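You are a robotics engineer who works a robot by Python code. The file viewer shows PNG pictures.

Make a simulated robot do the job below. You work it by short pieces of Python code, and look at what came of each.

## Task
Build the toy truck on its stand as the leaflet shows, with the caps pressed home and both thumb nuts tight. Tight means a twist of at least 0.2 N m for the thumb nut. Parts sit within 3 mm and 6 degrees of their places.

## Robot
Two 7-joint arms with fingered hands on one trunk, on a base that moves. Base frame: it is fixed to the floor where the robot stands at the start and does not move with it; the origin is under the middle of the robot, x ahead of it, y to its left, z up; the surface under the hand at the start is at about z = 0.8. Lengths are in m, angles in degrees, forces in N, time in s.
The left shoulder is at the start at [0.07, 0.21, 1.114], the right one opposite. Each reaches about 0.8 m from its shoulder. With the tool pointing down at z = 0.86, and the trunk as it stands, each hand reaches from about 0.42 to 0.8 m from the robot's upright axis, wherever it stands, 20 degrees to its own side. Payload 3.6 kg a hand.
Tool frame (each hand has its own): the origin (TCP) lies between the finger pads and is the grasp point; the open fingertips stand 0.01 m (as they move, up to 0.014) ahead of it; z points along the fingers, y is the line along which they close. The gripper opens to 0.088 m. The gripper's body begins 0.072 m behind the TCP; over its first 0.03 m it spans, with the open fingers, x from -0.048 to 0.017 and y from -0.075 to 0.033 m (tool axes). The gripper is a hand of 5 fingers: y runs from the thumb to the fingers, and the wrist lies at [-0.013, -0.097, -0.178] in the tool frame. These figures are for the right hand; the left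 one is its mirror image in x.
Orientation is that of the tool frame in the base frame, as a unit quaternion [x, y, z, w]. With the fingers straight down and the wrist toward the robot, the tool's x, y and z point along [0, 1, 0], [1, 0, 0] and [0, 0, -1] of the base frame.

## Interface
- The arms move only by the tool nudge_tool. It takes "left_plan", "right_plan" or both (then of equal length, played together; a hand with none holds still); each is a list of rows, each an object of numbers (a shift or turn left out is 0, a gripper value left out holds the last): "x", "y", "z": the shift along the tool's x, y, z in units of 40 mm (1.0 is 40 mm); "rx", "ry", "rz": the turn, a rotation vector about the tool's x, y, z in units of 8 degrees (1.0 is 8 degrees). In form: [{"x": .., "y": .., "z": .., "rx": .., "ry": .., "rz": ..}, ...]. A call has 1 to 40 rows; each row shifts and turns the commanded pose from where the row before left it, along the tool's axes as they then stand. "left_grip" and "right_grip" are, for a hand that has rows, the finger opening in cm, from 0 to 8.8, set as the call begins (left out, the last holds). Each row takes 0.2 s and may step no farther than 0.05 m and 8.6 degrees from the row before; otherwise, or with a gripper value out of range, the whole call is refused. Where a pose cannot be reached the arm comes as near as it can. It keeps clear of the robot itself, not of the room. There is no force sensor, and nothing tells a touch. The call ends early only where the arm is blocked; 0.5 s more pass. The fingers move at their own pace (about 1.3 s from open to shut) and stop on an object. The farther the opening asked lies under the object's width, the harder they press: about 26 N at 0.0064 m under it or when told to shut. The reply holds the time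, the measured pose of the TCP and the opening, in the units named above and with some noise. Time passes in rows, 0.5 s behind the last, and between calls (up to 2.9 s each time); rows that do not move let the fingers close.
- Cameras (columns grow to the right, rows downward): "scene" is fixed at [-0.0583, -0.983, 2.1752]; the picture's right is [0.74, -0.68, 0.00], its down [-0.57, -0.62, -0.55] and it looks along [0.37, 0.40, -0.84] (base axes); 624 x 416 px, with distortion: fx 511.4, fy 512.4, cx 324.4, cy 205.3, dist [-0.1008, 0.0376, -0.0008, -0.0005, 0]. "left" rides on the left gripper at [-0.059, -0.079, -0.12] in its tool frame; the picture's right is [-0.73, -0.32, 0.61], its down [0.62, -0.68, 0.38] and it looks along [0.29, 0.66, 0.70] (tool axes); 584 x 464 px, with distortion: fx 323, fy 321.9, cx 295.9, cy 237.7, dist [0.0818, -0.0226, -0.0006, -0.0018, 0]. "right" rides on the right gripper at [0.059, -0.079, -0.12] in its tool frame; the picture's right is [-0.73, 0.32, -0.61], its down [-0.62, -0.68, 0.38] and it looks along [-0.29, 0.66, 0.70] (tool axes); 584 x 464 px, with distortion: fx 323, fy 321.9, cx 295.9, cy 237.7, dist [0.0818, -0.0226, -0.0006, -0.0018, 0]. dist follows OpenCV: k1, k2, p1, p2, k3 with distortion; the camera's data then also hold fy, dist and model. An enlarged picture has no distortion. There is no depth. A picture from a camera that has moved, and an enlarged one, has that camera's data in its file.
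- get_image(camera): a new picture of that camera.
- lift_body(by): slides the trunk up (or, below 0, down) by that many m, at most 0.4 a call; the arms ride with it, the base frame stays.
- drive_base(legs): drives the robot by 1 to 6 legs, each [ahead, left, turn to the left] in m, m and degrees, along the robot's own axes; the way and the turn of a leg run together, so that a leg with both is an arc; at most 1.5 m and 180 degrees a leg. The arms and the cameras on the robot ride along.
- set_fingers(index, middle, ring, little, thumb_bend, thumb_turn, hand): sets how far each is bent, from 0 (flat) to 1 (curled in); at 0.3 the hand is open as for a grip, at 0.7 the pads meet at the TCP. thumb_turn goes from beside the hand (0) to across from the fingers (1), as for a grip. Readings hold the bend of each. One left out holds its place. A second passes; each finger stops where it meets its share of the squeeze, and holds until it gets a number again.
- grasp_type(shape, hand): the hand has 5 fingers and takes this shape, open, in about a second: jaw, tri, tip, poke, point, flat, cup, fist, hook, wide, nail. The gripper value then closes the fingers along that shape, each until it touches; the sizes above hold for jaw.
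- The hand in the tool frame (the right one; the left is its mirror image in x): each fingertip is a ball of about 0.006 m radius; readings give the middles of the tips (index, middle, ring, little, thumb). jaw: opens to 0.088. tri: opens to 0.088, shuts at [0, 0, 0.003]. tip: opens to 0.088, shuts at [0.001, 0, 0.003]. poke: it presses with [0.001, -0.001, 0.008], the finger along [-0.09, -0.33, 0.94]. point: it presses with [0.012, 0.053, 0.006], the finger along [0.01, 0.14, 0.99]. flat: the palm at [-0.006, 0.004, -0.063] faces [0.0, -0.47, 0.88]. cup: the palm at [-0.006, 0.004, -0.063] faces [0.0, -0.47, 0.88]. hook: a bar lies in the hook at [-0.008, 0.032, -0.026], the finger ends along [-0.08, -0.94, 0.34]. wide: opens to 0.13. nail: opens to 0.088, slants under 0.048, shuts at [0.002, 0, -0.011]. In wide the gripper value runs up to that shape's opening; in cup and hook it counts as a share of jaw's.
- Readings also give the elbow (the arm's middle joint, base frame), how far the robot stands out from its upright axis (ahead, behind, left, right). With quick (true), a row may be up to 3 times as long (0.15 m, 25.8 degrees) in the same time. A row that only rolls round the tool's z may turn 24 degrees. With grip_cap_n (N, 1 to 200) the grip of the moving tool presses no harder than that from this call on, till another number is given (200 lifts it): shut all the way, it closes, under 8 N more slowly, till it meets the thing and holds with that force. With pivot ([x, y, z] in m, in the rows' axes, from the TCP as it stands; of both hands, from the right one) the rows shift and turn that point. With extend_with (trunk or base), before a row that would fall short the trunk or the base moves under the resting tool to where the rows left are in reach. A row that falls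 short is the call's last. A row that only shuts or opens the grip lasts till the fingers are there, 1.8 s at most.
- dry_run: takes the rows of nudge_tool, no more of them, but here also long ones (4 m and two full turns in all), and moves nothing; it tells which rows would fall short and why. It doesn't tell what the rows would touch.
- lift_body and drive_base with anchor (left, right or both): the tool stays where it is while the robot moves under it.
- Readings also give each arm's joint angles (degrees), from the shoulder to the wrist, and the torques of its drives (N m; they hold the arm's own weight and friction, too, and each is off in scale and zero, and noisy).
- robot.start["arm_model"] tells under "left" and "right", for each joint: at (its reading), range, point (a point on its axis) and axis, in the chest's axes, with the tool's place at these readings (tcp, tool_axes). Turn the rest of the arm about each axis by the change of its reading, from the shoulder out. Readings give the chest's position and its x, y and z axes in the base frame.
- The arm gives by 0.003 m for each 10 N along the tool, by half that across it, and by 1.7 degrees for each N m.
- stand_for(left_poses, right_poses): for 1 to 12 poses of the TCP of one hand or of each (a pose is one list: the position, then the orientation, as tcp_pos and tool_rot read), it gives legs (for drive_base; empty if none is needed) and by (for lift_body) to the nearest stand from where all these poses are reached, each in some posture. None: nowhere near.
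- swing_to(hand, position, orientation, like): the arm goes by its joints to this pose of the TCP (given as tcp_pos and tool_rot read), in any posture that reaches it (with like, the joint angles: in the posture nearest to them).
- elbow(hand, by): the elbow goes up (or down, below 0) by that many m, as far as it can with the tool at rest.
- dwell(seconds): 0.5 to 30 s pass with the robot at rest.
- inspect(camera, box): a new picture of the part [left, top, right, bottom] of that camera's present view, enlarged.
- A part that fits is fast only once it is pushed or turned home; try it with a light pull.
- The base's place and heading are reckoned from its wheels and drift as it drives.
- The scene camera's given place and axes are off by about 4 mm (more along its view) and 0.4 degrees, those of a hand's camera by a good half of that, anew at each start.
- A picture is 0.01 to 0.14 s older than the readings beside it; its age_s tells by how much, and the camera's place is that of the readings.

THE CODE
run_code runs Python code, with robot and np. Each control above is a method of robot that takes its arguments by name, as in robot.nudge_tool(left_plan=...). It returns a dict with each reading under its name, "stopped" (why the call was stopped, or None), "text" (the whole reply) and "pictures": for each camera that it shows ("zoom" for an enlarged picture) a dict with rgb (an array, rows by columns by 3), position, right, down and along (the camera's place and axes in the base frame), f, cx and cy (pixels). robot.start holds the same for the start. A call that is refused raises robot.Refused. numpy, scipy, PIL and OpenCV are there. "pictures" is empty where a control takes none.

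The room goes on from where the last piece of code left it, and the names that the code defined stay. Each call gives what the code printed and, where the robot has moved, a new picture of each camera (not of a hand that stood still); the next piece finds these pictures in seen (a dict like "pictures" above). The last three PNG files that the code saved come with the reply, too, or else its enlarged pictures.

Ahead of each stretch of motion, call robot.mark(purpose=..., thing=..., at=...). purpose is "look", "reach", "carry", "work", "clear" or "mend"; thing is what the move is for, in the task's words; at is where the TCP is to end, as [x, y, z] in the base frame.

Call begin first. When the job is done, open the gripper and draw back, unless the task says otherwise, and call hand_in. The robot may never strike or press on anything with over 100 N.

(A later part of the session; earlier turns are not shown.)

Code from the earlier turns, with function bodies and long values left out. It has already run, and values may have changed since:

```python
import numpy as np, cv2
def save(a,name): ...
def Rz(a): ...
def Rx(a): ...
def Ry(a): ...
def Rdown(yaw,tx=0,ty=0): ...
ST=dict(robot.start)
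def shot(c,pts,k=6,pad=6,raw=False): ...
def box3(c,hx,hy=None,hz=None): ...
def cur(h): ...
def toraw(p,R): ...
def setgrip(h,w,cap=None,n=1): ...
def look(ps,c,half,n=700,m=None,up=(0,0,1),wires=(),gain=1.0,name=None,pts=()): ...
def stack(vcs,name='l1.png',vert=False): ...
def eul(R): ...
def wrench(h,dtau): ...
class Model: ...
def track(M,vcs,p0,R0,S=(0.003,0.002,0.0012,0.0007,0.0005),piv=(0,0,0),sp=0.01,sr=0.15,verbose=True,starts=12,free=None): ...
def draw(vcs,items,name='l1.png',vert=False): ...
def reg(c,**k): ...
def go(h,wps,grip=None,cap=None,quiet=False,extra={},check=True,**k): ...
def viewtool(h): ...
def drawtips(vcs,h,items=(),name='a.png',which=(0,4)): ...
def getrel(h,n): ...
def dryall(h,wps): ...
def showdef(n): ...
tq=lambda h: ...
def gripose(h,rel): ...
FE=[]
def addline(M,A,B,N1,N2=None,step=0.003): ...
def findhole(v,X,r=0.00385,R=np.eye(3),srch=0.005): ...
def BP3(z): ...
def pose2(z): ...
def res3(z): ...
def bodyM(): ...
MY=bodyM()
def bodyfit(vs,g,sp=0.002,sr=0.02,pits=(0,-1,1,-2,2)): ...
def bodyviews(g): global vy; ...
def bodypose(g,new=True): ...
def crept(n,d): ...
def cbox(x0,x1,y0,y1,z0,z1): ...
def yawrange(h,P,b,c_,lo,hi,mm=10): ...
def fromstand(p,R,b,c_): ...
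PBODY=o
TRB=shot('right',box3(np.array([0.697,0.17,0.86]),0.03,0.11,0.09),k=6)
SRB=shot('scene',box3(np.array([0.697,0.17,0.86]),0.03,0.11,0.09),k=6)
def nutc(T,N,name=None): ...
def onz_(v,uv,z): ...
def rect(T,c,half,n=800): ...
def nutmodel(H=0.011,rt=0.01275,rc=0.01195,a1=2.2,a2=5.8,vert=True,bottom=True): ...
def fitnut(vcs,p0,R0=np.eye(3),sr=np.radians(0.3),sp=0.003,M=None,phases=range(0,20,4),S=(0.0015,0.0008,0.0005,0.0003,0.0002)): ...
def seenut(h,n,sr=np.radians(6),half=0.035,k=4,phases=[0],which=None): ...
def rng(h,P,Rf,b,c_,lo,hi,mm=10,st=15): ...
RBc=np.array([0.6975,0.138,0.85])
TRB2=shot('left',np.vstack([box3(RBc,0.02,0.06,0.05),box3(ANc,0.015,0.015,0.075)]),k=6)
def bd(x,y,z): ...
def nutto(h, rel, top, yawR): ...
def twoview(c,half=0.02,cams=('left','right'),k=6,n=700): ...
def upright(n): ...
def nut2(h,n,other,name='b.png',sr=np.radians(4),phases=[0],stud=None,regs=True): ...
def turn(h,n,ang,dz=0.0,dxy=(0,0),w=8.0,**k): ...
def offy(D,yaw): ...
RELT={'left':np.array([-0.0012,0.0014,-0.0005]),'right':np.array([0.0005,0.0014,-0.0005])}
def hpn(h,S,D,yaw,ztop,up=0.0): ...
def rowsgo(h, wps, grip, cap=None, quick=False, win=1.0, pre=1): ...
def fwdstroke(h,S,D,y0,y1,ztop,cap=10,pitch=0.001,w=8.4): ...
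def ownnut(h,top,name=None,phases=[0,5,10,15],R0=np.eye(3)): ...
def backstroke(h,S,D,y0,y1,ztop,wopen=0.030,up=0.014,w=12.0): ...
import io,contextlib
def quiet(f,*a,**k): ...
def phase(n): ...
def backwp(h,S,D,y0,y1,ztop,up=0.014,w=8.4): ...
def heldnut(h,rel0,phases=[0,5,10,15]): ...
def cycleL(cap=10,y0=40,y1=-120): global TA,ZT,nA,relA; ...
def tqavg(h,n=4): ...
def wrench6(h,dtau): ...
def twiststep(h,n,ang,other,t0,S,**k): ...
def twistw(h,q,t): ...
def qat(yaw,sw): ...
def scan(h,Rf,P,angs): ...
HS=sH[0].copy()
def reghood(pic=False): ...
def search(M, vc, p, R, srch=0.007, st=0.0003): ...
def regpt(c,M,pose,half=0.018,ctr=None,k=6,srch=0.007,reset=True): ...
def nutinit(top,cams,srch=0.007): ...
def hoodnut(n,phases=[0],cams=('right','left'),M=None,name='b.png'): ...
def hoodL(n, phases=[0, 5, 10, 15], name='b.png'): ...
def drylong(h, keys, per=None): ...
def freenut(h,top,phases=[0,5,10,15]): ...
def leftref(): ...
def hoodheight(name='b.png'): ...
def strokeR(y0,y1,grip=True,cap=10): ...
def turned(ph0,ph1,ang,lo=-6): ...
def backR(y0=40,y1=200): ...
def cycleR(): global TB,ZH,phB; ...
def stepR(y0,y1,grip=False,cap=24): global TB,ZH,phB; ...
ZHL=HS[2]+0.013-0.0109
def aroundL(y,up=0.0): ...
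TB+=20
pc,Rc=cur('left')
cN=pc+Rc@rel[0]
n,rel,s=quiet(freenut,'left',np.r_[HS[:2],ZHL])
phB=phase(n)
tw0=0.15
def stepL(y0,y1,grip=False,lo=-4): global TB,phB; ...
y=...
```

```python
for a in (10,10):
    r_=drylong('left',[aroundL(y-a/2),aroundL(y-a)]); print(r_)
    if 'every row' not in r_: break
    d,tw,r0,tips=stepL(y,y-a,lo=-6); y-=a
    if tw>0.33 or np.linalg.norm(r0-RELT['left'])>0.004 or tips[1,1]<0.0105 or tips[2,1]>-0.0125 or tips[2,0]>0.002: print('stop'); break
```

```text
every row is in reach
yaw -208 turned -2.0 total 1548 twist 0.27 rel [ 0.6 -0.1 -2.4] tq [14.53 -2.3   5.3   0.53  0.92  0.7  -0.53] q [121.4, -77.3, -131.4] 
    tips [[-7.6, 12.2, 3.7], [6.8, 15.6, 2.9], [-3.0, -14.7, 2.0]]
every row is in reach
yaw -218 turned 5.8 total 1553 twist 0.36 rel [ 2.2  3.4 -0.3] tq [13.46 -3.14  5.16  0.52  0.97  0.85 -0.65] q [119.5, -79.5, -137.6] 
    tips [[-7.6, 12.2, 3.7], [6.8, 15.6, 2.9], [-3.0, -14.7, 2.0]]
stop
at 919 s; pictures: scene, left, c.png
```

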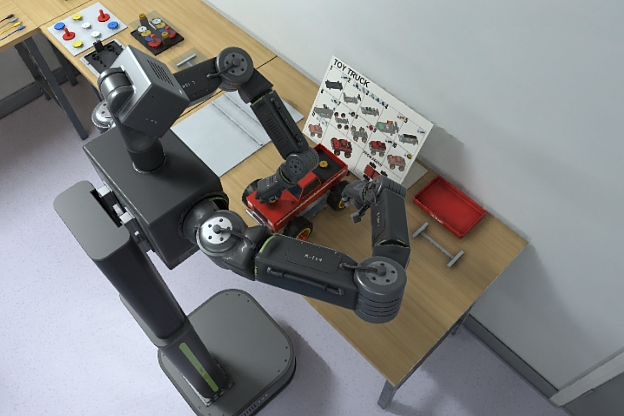

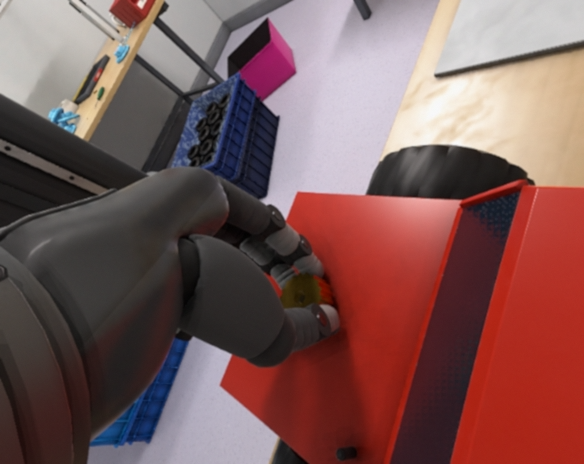

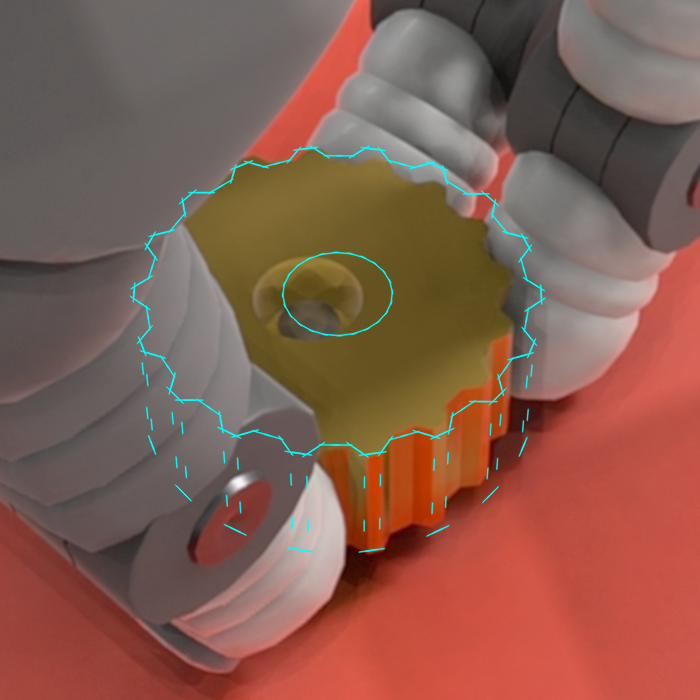

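```python
tl=tq('left'); ql=ST['left_joint angles']; twl=twistw('left',ql,tl[4:])[0]
robot.mark(purpose='clear',thing='thumb nut on the hood',at=[float(v) for v in toraw(cur('left')[0]+[0,0,0.04],cur('left')[1])[0]])
setgrip('left',0.034)
tf=tq('left'); twf=twistw('left',ST['left_joint angles'],tf[4:])[0]
print('loaded %.2f free %.2f net %.2f'%(twl,twf,twl-twf),tl,tf,wrench6('left',tl-tf))
n,rel,s=quiet(freenut,'left',np.r_[HS[:2],ZHL]); print('rel',(rel[0]*1e3).round(1),'phase',phase(n))
T=shot('right',box3(HS,0.04),k=6); look(T,HS,0.035,800,gain=1.4,name='a.png')
```

```text
left t 920.9 at [ 0.3764 -0.2694  0.9486] err mm [1.3 0.3 1.4] deg [-0.05  0.1   0.01] grip 0.0352 q [90.7, -0.9, -125.6, 91.9, 119.3, -79.4, -137.8] cz 1.3112
  tips [[-0.006, 0.024, 0.0027], [0.007, 0.0229, 0.0034], [0.0211, -0.0054, -0.048], [0.0303, -0.0069, -0.0529], [-0.0001, -0.0235, 0.002]] bend [0.54, 0.54, 0.96, 0.97, 0.54, 1.0]
loaded 0.51 free 0.19 net 0.32 [13.46 -3.14  5.16  0.52  0.97  0.85 -0.65] [16.74  0.49  3.54 -0.46  0.28 -0.38 -0.13] (array([-4.8, -6.5, -4.2]), array([ 0.05,  0.02, -0.33]))
rel [-2.1  2.1 -1.9] phase 17.68192105965927
at 921 s; pictures: scene, left, c.png, a.png
```

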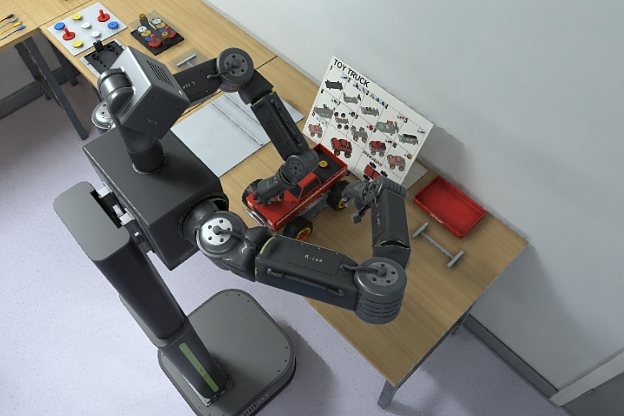

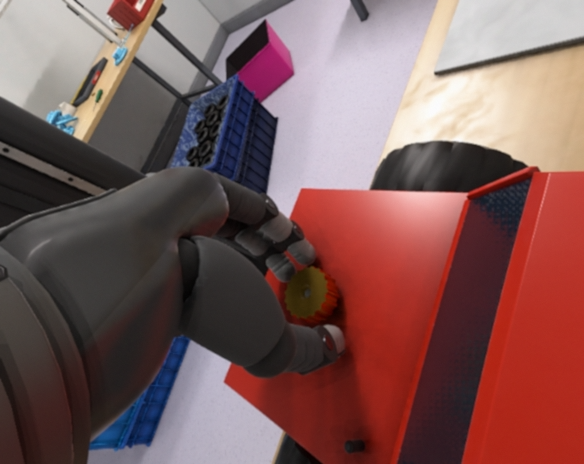

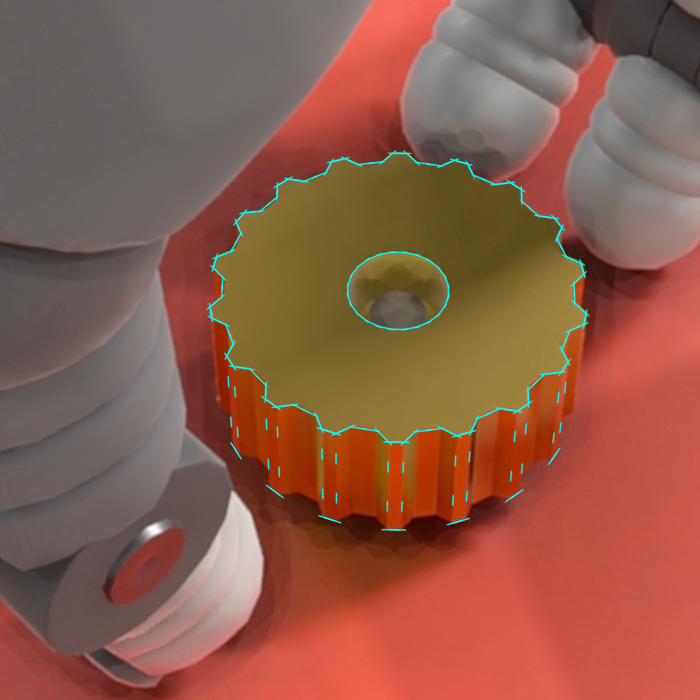

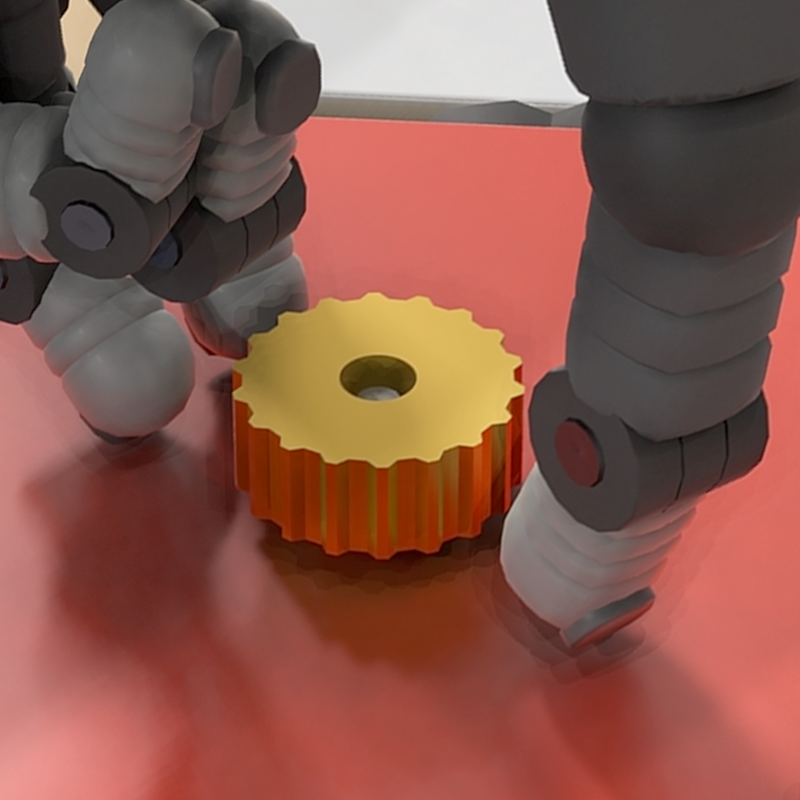

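```python
print(type(TRB),type(SRB),len(TRB),len(SRB),TRB[0]['position'],SRB[0]['position'],TRB2[0]['position'],FE)
vs=[look(T,RBc,0.065,600,gain=1.3) for T in (TRB,TRB2)]
T3=shot('right',box3(RBc,0.02,0.06,0.05),k=6); vs.append(look(T3,RBc,0.065,600,gain=1.3))
stack(vs,'a.png')
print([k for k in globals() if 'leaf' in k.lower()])
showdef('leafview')
```

```text
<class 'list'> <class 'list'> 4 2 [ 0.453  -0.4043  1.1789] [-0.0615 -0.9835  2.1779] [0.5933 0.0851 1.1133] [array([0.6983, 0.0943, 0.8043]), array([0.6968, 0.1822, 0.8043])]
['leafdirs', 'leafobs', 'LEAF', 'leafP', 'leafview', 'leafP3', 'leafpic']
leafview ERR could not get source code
at 921 s; pictures: a.png
```

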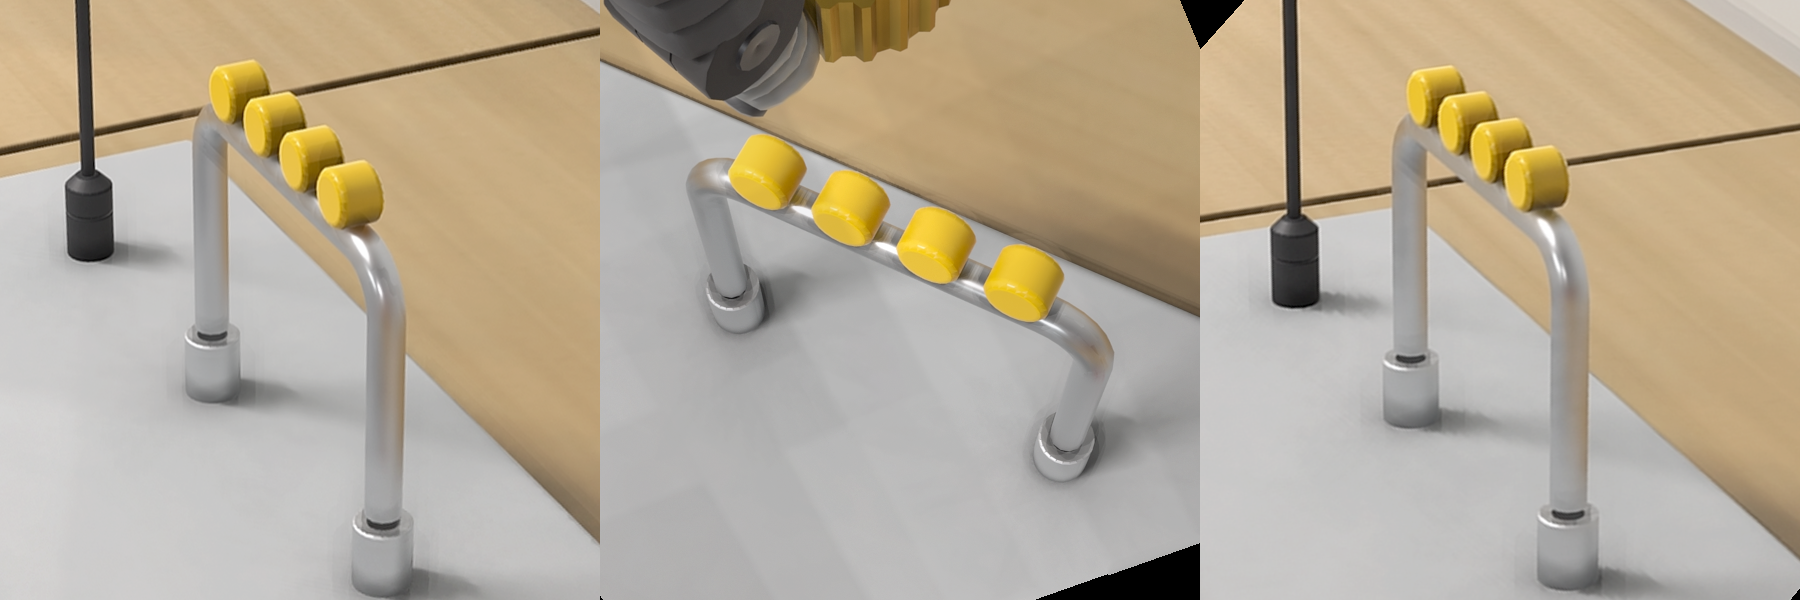

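```python
def rbmodel(rs=0.006,hs=0.014,rl=0.004,zb=0.074,zl=0.0835,rla=0.0062,hl=0.005,sockets=True):
    M=Model()
    for s in (-1,1):
        y=s*0.044
        if sockets:
            M.tube((0,y,0.001),(0,y,hs-0.001),rs,8); M.ring((0,y,hs),rs-0.0003,2,1,16)
            for k in range(16):
                a=np.radians(22.5*k); b=np.radians(22.5*(k+1)); addline(M,(rs*np.cos(a),y+rs*np.sin(a),0.0003),(rs*np.cos(b),y+rs*np.sin(b),0.0003),(np.cos((a+b)/2),np.sin((a+b)/2),0))
        M.tube((0,y,hs+0.004),(0,y,zb-0.016),rl,14)
    M.tube((0,-0.03,zb),(0,0.03,zb),rl,10)
    for y in (-0.027,-0.009,0.009,0.027):
        M.tube((-hl+0.001,y,zl),(hl-0.001,y,zl),rla,4)
        for sx in (-1,1):
            for k in range(16):
                a=np.radians(22.5*k); b=np.radians(22.5*(k+1)); r=rla-0.0004; x=sx*(hl-0.0004)
                n=np.array([0,np.cos((a+b)/2),np.sin((a+b)/2)])
                addline(M,(x,y+r*np.cos(a),zl+r*np.sin(a)),(x,y+r*np.cos(b),zl+r*np.sin(b)),(sx,0,0),n)
    return M
MR=rbmodel(); p0=(FE[0]+FE[1])/2; R0=Rz(1.0)
out=[]
for v in vs:
    v=dict(v); X,s=search(MR,v,p0,R0,0.005,0.0004); pr=track(MR,[v],X,R0,piv=(0,0,0.04),sp=0.001,sr=np.array([0.001,0.001,0.01]),starts=3,S=(0.001,0.0006,0.0004)); print(pr[0].round(4)); draw([v],[(MR,*pr)]); out.append(v)
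stack(out,'a.png')
```

```text
track dp [-0.2 -0.2  0.4] +- [0.6 1.2 0.7] drot [-0.  -0.   0.2] +- [0.1 0.1 0.1] score [0.49]
[0.6962 0.1388 0.8049]
track dp [-0.2 -0.4  1.5] +- [0.2 0.1 0.6] drot [-0.  -0.  -0.1] +- [0.1 0.1 0.2] score [0.57]
[0.6952 0.1383 0.8051]
track dp [-0.2 -0.4  0.2] +- [0.6 1.4 0.6] drot [-0.  0.  0.] +- [0.1 0.1 0.1] score [0.45]
[0.6945 0.1387 0.804 ]
at 921 s; pictures: l1.png, a.png
```

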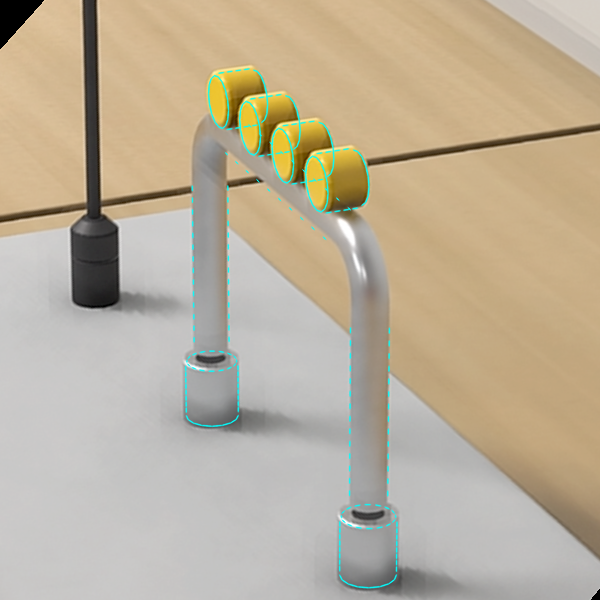

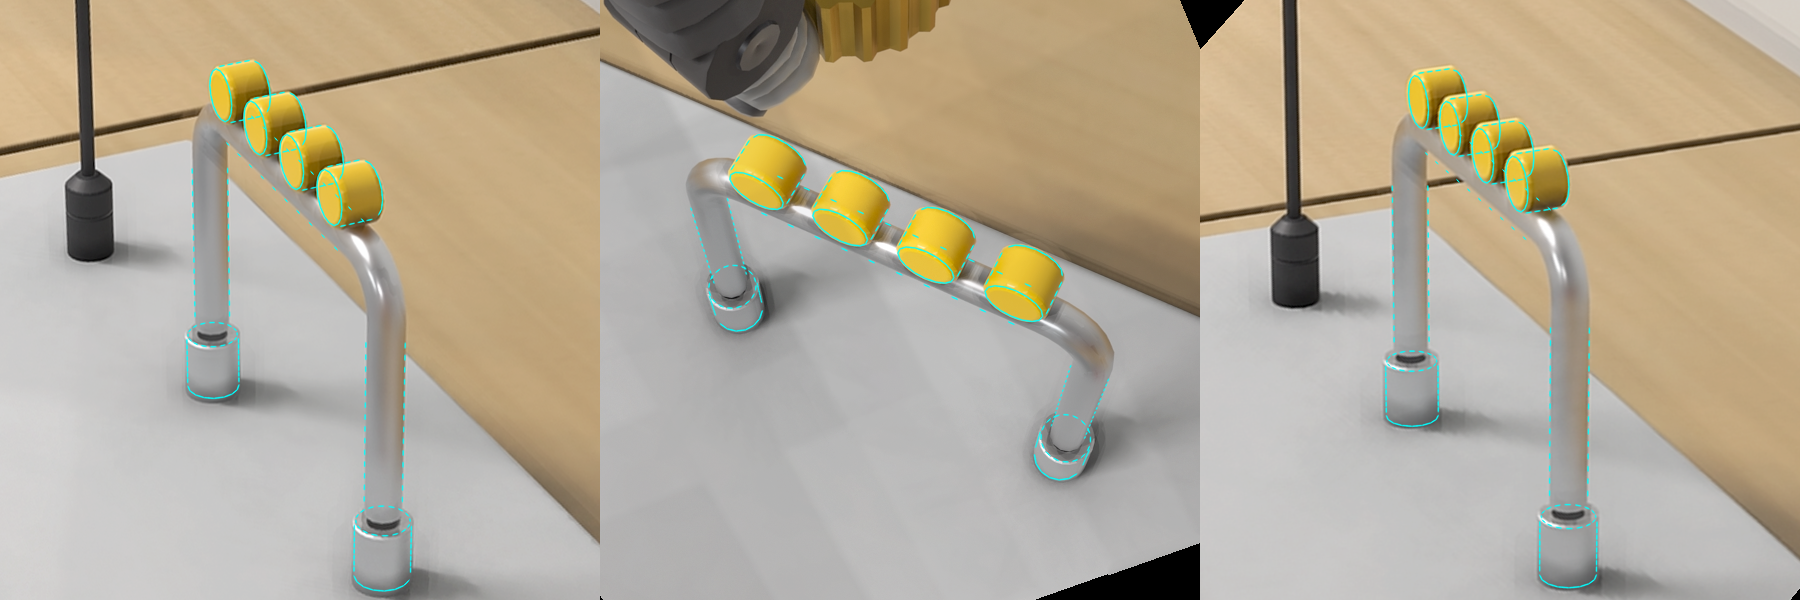

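```python
MR=rbmodel(rs=0.0064,hs=0.0145,zb=0.075,zl=0.0845,rla=0.0063)
PRB=(np.array([0.696,0.1385,0.8043]),Rz(1.0))
pl,Rl=cur('left'); G0=PRB[0]+[0,0,0.075+0.004]
wl=[(pl+[0,0,0.035],Rl,0.015),(np.array([0.42,-0.17,1.02]),Rdown(-160),0.03),(np.array([0.52,0.0,1.02]),Rdown(-80),0.035),(np.array([0.66,0.12,0.97]),Rdown(-10),0.035),(G0+[0,0,0.04],Rdown(1),0.02)]
dryall('left',wl)
K=[w[:2] for w in wl]+[(G0,Rdown(1)),(G0+[0,0,0.05],Rdown(1)),(np.array([0.6,-0.05,1.06]),Rdown(1)),(bd(0.056,0,0.021+0.079+0.05),Rdown(1)),(bd(0.056,0,0.021+0.079),Rdown(1))]
print(drylong('left',K))
save(np.zeros((8,8,3),np.uint8),'z.png')
```

```text
34 rows: every row is in reach | left fingertips at the last pose, as now bent (base frame): [[0.728, 0.131, 0.921], [0.728, 0.145, 0.921], [0.699, 0.159, 0.97], [0.698, 0.168, 0.976], [0.681, 0.137, 0.922]]
every row is in reach
at 921 s; pictures: scene, z.png
```

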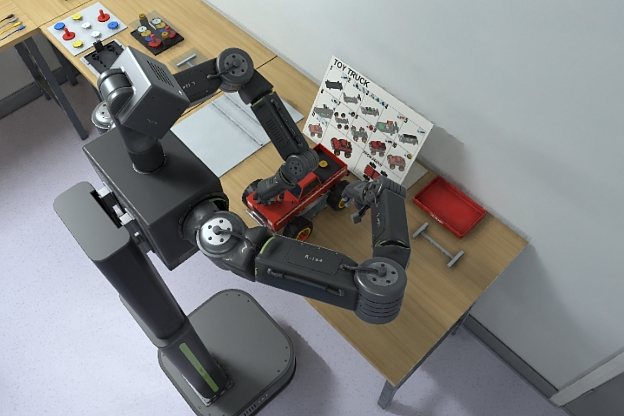

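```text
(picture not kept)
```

```python
robot.mark(purpose='reach',thing='roll bar',at=[float(v) for v in toraw(G0,Rdown(1))[0]])
go('left',wl,grip=0.036)
for c in ('left','right'):
    try: reg(c)
    except Exception as e: print(c,e)
def rbviews(pose,cams,half=0.06,n=700,zc=0.045):
    c=pose[0]+pose[1]@np.array([0,0,zc]); V=[]
    for h in cams:
        T=shot(h,box3(c,0.03,0.06,0.05),k=4 if h=='left' else 6); V.append(look(T,c,half,n,gain=1.3))
    return V
vs=rbviews(PRB,('left','right','scene'))
draw(vs,[(MR,*PRB)],'a.png')
```

```text
left t 928.4 at [0.6963 0.1414 0.9242] err mm [0.4 2.9 0.9] deg [-0.41  0.08  0.06] grip 0.0362 q [79.2, 44.1, -120.1, 48.5, 110.1, -20.0, 1.9] cz 1.3115
_tmp no leaflet
_tmp 40 leaflet points
reg right [ 0.07  1.41 -0.81 -0.07  0.09  0.1 ] cost 8.9
at 928 s; pictures: scene, left
```

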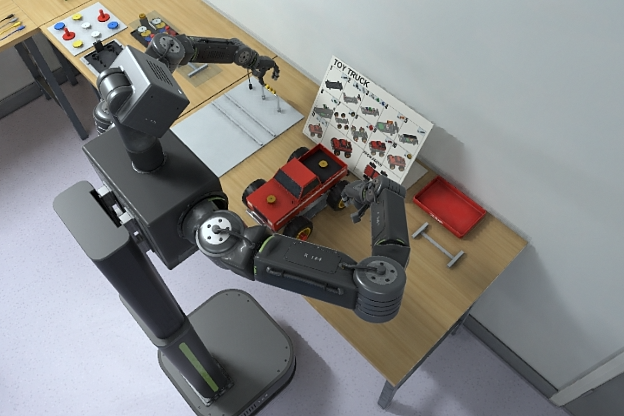

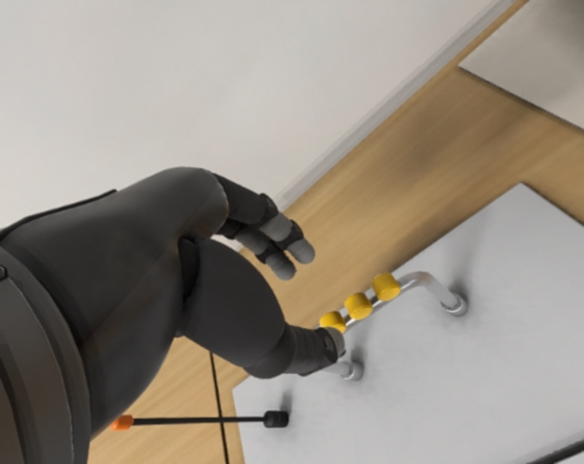

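```python
v=rbviews(PRB,('left',),half=0.06,n=1100)[0]
X,s=search(MR,v,PRB[0],PRB[1],0.006,0.0004); pr=track(MR,[v],X,PRB[1],piv=(0,0,0.04),sp=0.003,sr=np.array([0.002,0.002,0.01]),starts=4,S=(0.0012,0.0007,0.0004,0.0003)); print(pr[0].round(4),eul(pr[1]))
drawtips([v],'left',[(MR,*pr)],'d.png',which=(0,1,4)); print(viewtool('left'),cur('left')[0])
TS=shot('scene',box3(bd(0,0,0.04),0.17,0.08,0.05),k=6); vS=look(TS,bd(0,0,0.04),0.17,1300,900,gain=1.5)
pb=track(MY,[vS],PBODY[0],PBODY[1],sp=0.001,sr=np.radians(0.3),starts=4,S=(0.002,0.001,0.0006)); draw([vS],[(MY,*pb)],'e.png')
```

```text
track dp [-0.  -0.2 -0.6] +- [0.2 0.1 0.5] drot [-0.  -0.1 -0.1] +- [0.1 0.1 0.2] score [0.48]
[0.6964 0.1395 0.8041] [-0.04 -0.08  0.95]
[0.6974 0.1419 0.9247] [0.696  0.1385 0.9233]
track dp [-1.4 -0.   0.9] +- [0.4 0.4 0.7] drot [-0.  -0.2  0. ] +- [0.1 0.1 0.1] score [0.59]
at 928 s; pictures: d.png, e.png
```

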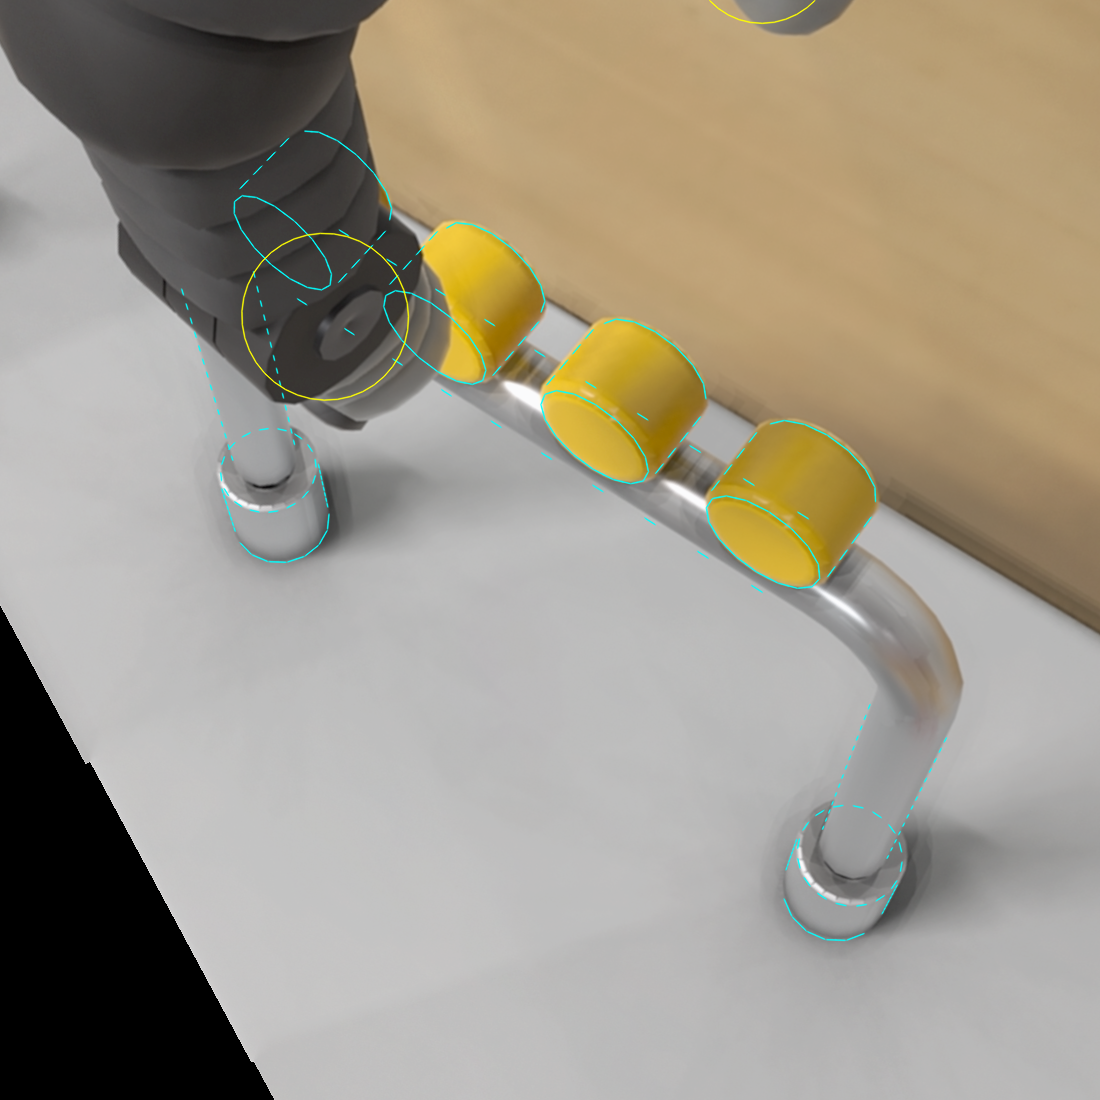

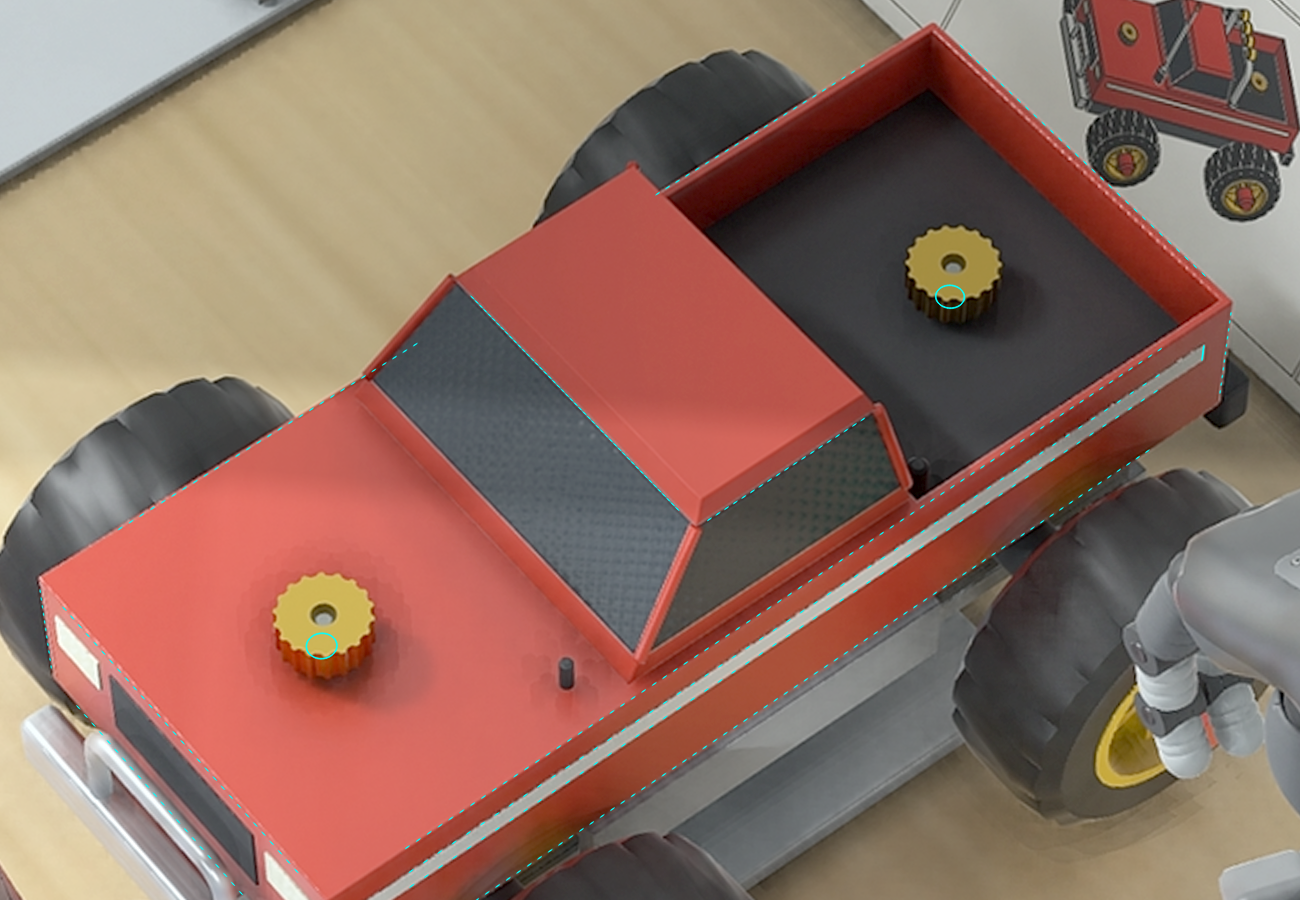

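```python
MR=rbmodel(rs=0.0064,hs=0.0145,zb=0.0765,zl=0.0850,rla=0.0063)
pr=track(MR,[v],pr[0],pr[1],piv=(0,0,0.04),sp=0.003,sr=np.array([0.001,0.001,0.01]),starts=2,S=(0.0007,0.0004,0.0003)); print(pr[0].round(4))
RG=Rdown(1.0); BOT=np.array([-0.001,0.0003,0.0038])
G=pr[0]+pr[1]@np.array([0,0,0.0765])-RG@BOT+(cur('left')[0]-viewtool('left')); print(G)
go('left',[(G+[0,0,0.014],RG,0.012),(G,RG,0.005)],grip=0.024)
def seerb(pose,cams=('left',),sr=np.array([0.03,0.03,0.03]),sp=0.004,name='d.png',srch=True,half=0.062,n=900,M=None):
    M=MR if M is None else M
    vs=rbviews(pose,cams,half=half,n=n); X=pose[0]
    if srch: X,s=search(M,vs[0],pose[0],pose[1],0.005,0.0004)
    q=track(M,vs,X,pose[1],piv=(0,0,0.04),sp=sp,sr=sr,starts=6,S=(0.002,0.0012,0.0007,0.0004,0.0003))
    rel=getrel('left',q); print('bar',q[0].round(4),eul(q[1]),'grip point in tool',((rel[0]+rel[1]@np.array([0,0,0.0765]))*1e3).round(1),'w',ST['left_grip_width'])
    drawtips(vs,'left',[(M,*q)],name,which=(0,1,4)); return q,rel
prb,relRB=seerb(pr,sr=np.array([0.002,0.002,0.01])); print(ST['left_fingertips'])
```

```text
track dp [ 0.   0.  -0.5] +- [0.2 0.1 0.5] drot [-0. -0.  0.] +- [0.1 0.1 0.2] score [0.48]
[0.6965 0.1395 0.8036]
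[0.6946 0.1372 0.8825]
left t 931.1 at [0.6944 0.1384 0.8843] err mm [-0.3  1.2  1.8] deg [-0.24 -0.08  0.14] grip 0.0231 q [70.2, 40.2, -112.2, 39.4, 114.2, -19.3, -7.1] cz 1.3115
track dp [0.7 0.5 0.3] +- [0.3 0.2 0.5] drot [ 0.  -0.   0.1] +- [0.1 0.2 0.2] score [0.44]
bar [0.6952 0.1389 0.8027] [-0.04 -0.14  1.05] grip point in tool [0.3 1.  3.9] w 0.0231
[[-0.0071, 0.0179, 0.004], [0.0072, 0.0175, 0.0022], [0.0209, -0.006, -0.0457], [0.0308, -0.0076, -0.0514], [0.0002, -0.0189, 0.002]]
at 931 s; pictures: scene, left, d.png
```

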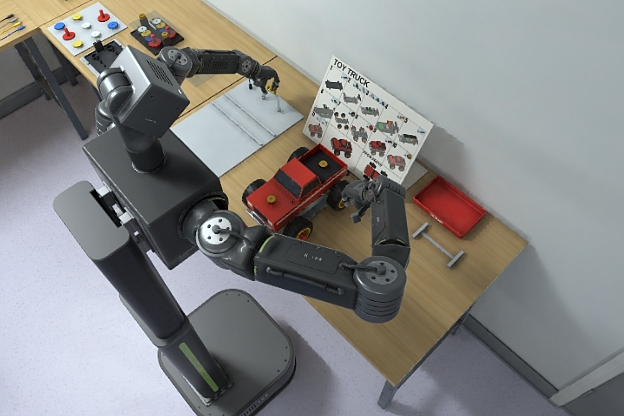

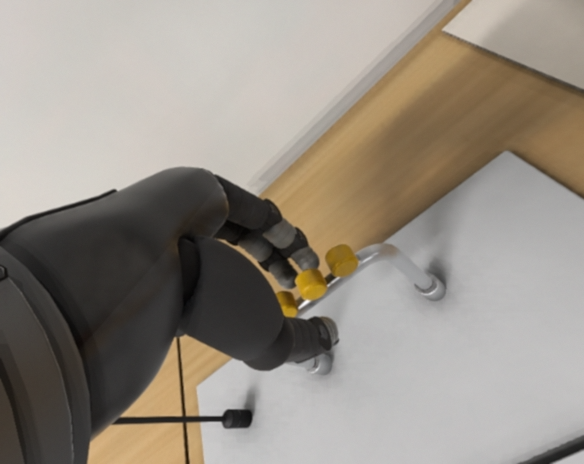

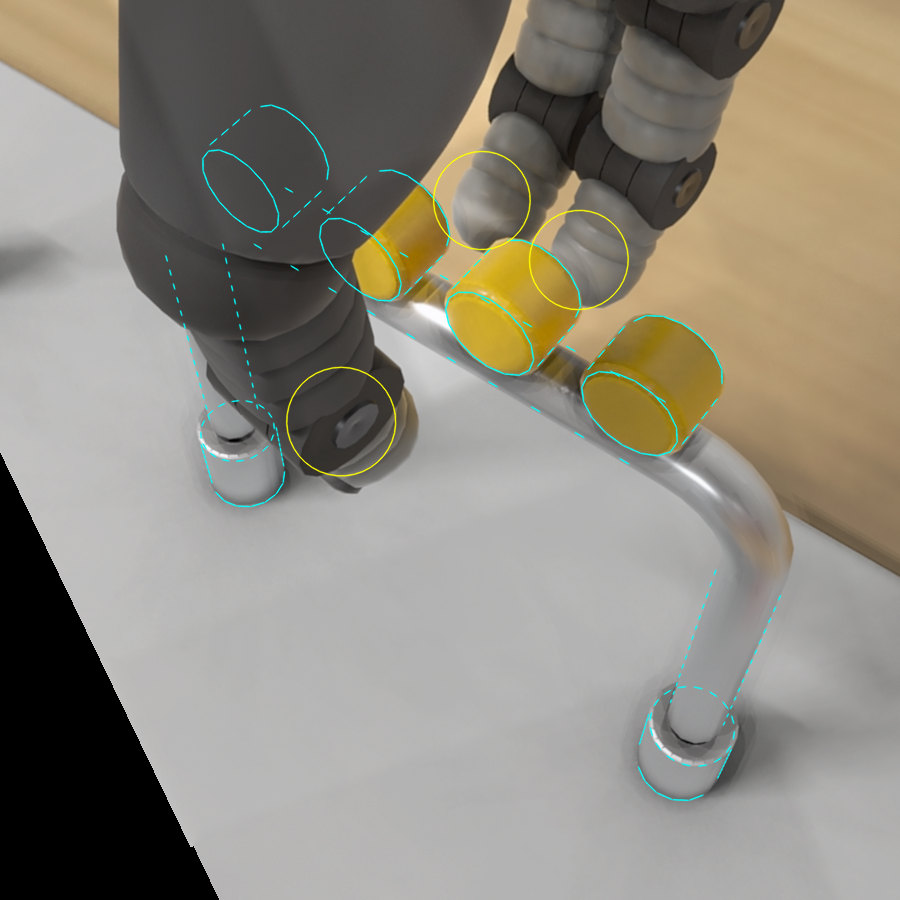

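```python
setgrip('left',0.0,10)
prb,relRB=seerb(prb,srch=False); t1=tq('left')
if 0.003<ST['left_grip_width']<0.012 and abs(eul(prb[1])[0])<6 and abs(eul(prb[1])[1])<6:
    robot.mark(purpose='carry',thing='roll bar',at=[float(v) for v in toraw(bd(0.056,0,0.021+0.0803),RG)[0]])
    p,R=cur('left'); go('left',[(p+[0,0,0.016],R,0.005),(p+[0,0,0.03],R,0.012)],check=False); print(wrench('left',tq('left')-t1))
    prb,relRB=seerb(gripose('left',relRB),srch=False,name='e.png')
```

```text
left t 932.6 at [0.6942 0.1386 0.8843] err mm [-0.5  1.4  1.8] deg [-0.24 -0.08  0.22] grip 0.0001 q [70.3, 40.2, -112.2, 39.4, 114.1, -19.4, -7.0] cz 1.3115
  tips [[-0.0076, 0.0039, 0.0044], [0.006, 0.005, 0.0018], [0.021, -0.0068, -0.0492], [0.0304, -0.0075, -0.0536], [0.0002, -0.0109, 0.0027]] bend [0.66, 0.7, 0.97, 0.98, 0.67, 1.0]
track dp [-0.8  0.3  0.6] +- [0.3 0.2 0.6] drot [ 0.1 -1.5 -0.1] +- [0.2 0.2 0.2] score [0.33]
bar [0.6955 0.1392 0.8034] [ 0.02 -1.66  0.98] grip point in tool [ 0.4 -0.8  3.3] w 0.0001
at 933 s; pictures: scene, left, d.png
```

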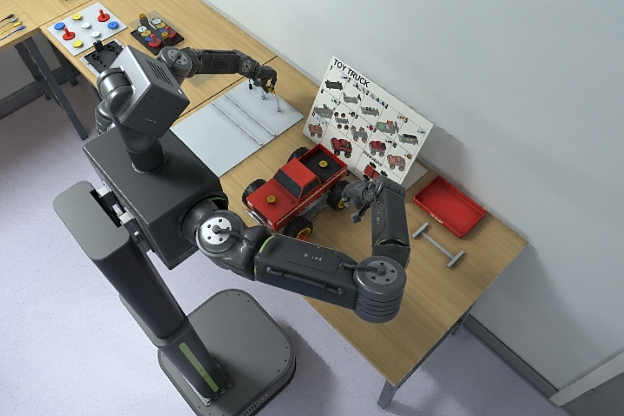

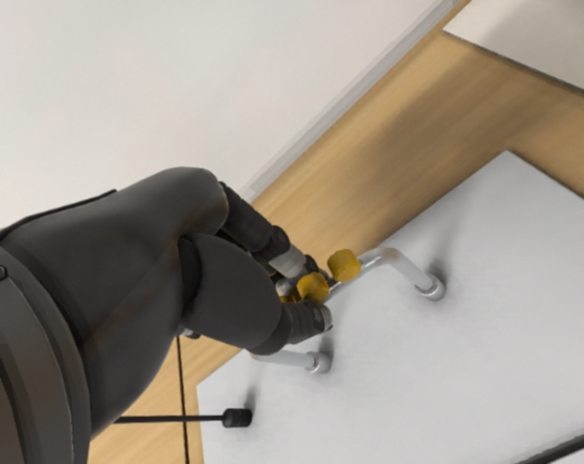

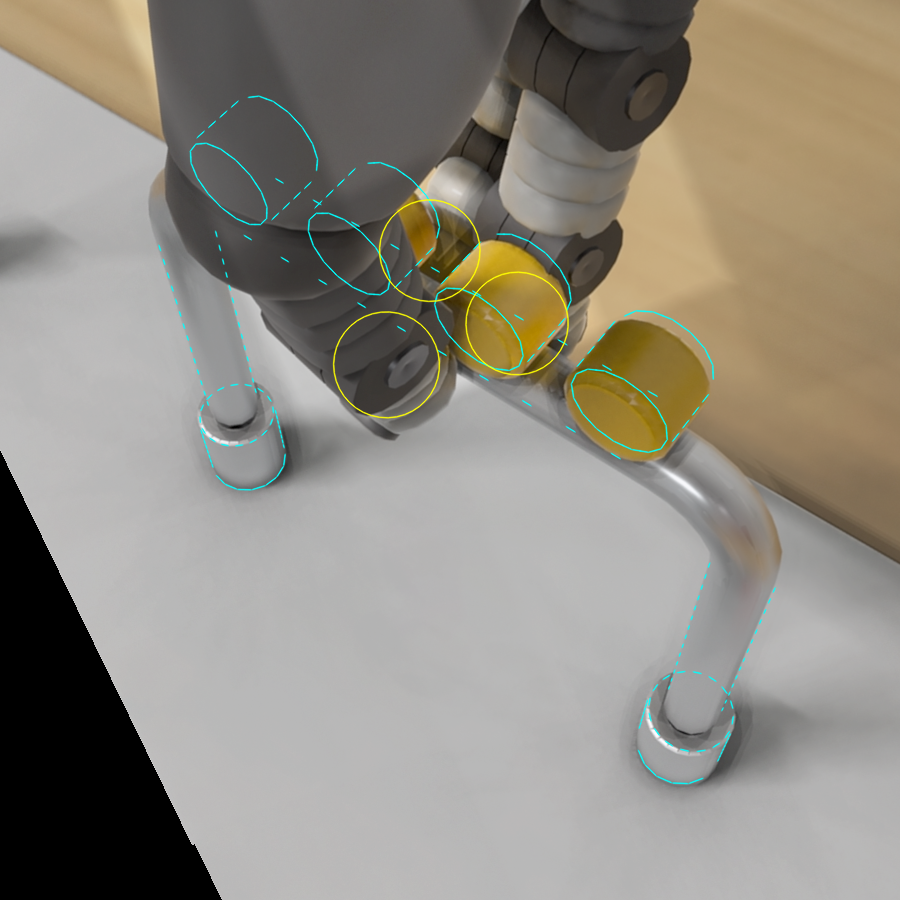

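```python
robot.mark(purpose='carry',thing='roll bar',at=[float(v) for v in toraw(bd(0.056,0,0.021+0.0803),RG)[0]])
p,R=cur('left'); go('left',[(p+[0,0,0.016],R,0.005),(p+[0,0,0.03],R,0.012)],check=False); print(wrench('left',tq('left')-t1),ST['left_fingertips'])
g=gripose('left',relRB); v=rbviews(g,('left',),half=0.062,n=900)[0]
def fitbar(vs,g,tilts=(-6,-4,-2,0,2,4),M=None):
    M=MR if M is None else M; best=None; gp=g[0]+g[1]@np.array([0,0,0.0765])
    for a in tilts:
        R=g[1]@Ry(a); p=gp-R@np.array([0,0,0.0765]); X,s=search(M,vs[0],p,R,0.003,0.0004)
        f=io.StringIO()
        with contextlib.redirect_stdout(f): q=track(M,vs,X,R,piv=(0,0,0.04),sp=0.003,sr=0.03,starts=3,S=(0.0012,0.0007,0.0004,0.0003))
        t=f.getvalue(); sc=np.mean([float(x) for x in t.split('score')[1].replace('[',' ').replace(']',' ').split()])
        if best is None or sc>best[0]: best=(sc,q,t)
    print(best[2].strip()); q=best[1]; rel=getrel('left',q); print('bar',q[0].round(4),eul(q[1]),'grip point in tool',((rel[0]+rel[1]@np.array([0,0,0.0765]))*1e3).round(1)); return q,rel
prb,relRB=fitbar([v],g); drawtips([v],'left',[(MR,*prb)],'d.png',which=(0,1,4))
```

```text
left t 934.4 at [0.6939 0.1368 0.9127] err mm [-0.8 -0.4  0.2] deg [-0.24 -0.08  0.14] grip 0.0001 q [78.6, 43.5, -121.4, 48.1, 111.0, -18.6, 2.0] cz 1.309
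[-1.4 -0.9  1.9] [[-0.0059, 0.0042, 0.0041], [0.0072, 0.0057, 0.0029], [0.0208, -0.0043, -0.0551], [0.0309, -0.0046, -0.0592], [0.002, -0.0109, 0.0037]]
track dp [ 0.1  0.3 -0.3] +- [0.4 0.2 1.1] drot [ 0.6 -0.4 -0.3] +- [0.3 0.3 0.3] score [0.25]
bar [0.7016 0.1416 0.8328] [ 0.6  -6.04  0.65] grip point in tool [ 2.1 -3.6  4.3]
at 934 s; pictures: scene, left, d.png
```

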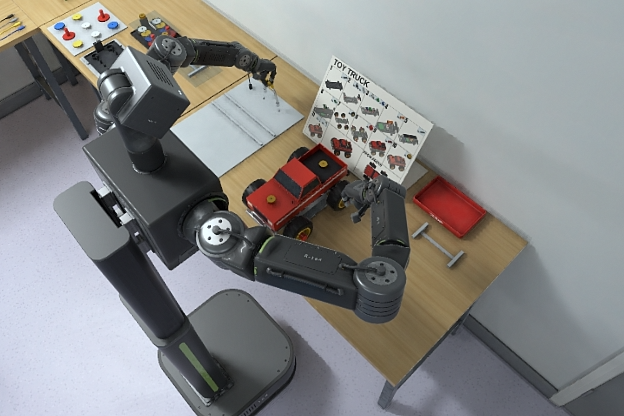

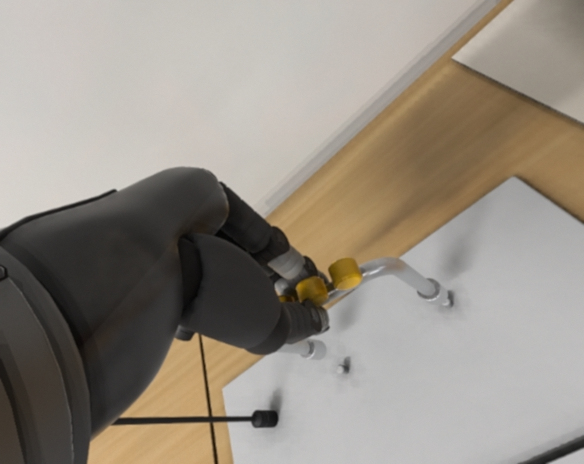

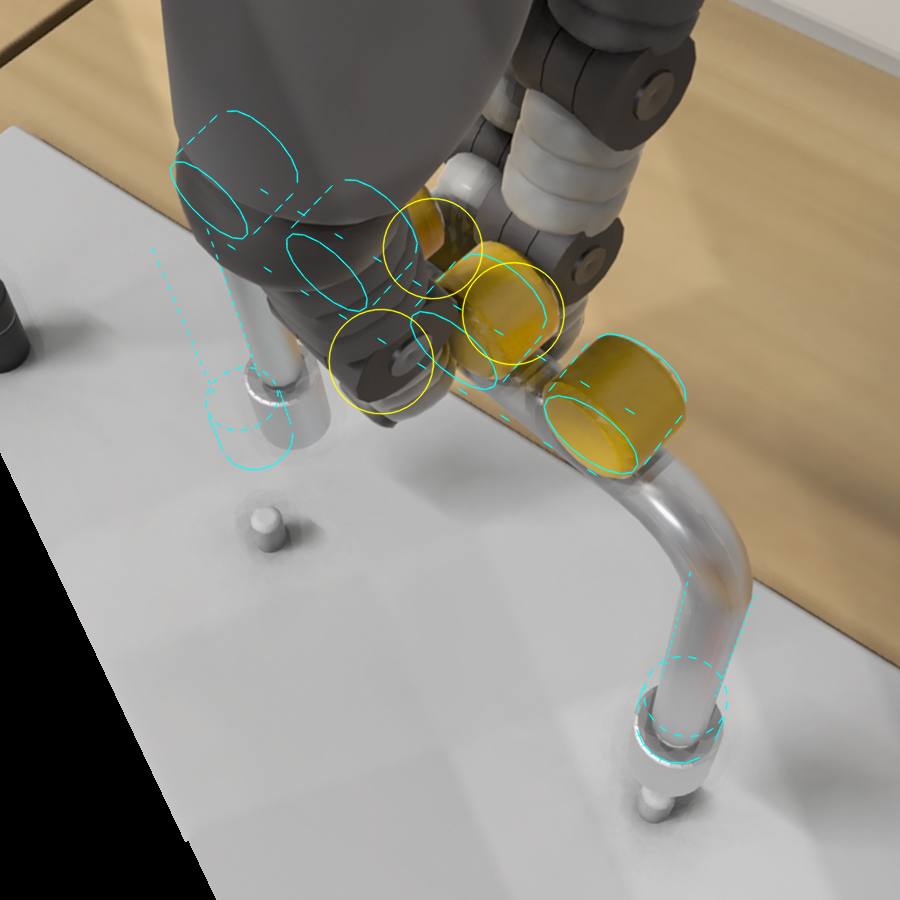

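```python
def fitbar(vs,g,tilts=(-3,0,3),yaws=(-3,0,3),rolls=(0,),M=None,top=3,sp=0.003):
    M=MR if M is None else M; gp=g[0]+g[1]@np.array([0,0,0.0765]); C=[]
    for a in tilts:
        for b in yaws:
            for c in rolls:
                R=Rz(b)@g[1]@Ry(a)@Rx(c); p=gp-R@np.array([0,0,0.0765]); X,s=search(M,vs[0],p,R,0.0035,0.0005); C.append((s,X,R))
    C.sort(key=lambda t:-t[0]); best=None
    for s,X,R in C[:top]:
        f=io.StringIO()
        with contextlib.redirect_stdout(f): q=track(M,vs,X,R,piv=(0,0,0.04),sp=sp,sr=0.03,starts=4,S=(0.002,0.0012,0.0007,0.0004,0.0003))
        t=f.getvalue(); sc=np.mean([float(x) for x in t.split('score')[1].replace('[',' ').replace(']',' ').split()])
        if best is None or sc>best[0]: best=(sc,q,t)
    print(best[2].strip()); q=best[1]; rel=getrel('left',q); print('bar',q[0].round(4),eul(q[1]),'grip point in tool',((rel[0]+rel[1]@np.array([0,0,0.0765]))*1e3).round(1)); return q,rel
g0=(g[0],Rz(1.0)); g0=(g[0]+g[1]@np.array([0,0,0.0765])-[0,0,0.0765],Rz(1.0))
prb,relRB=fitbar([v],g0,tilts=range(-12,1,2),yaws=range(-12,1,2),rolls=(-3,0,3),top=5)
reg('right'); vs=[v]+rbviews(prb,('right','scene'),half=0.062,n=900)
draw(vs,[(MR,*prb)],'d.png')
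```

```text
track dp [-0.5 -0.5 -0.4] +- [0.3 0.2 0.6] drot [ 0.2  1.  -0.5] +- [0.2 0.2 0.2] score [0.39]
bar [0.7027 0.1391 0.8336] [ 0.05 -5.03 -7.46] grip point in tool [ 1.3 -1.2  3.4]
_tmp 40 leaflet points
reg right [ 0.09  1.4  -0.79 -0.07  0.09  0.1 ] cost 8.8
at 934 s; pictures: none, as the robot has not moved
```

```python
save(cv2.resize(np.hstack([x['im'] for x in vs]),None,fx=0.7,fy=0.7,interpolation=cv2.INTER_AREA),'a.png')
```

```text
at 934 s; pictures: a.png
```

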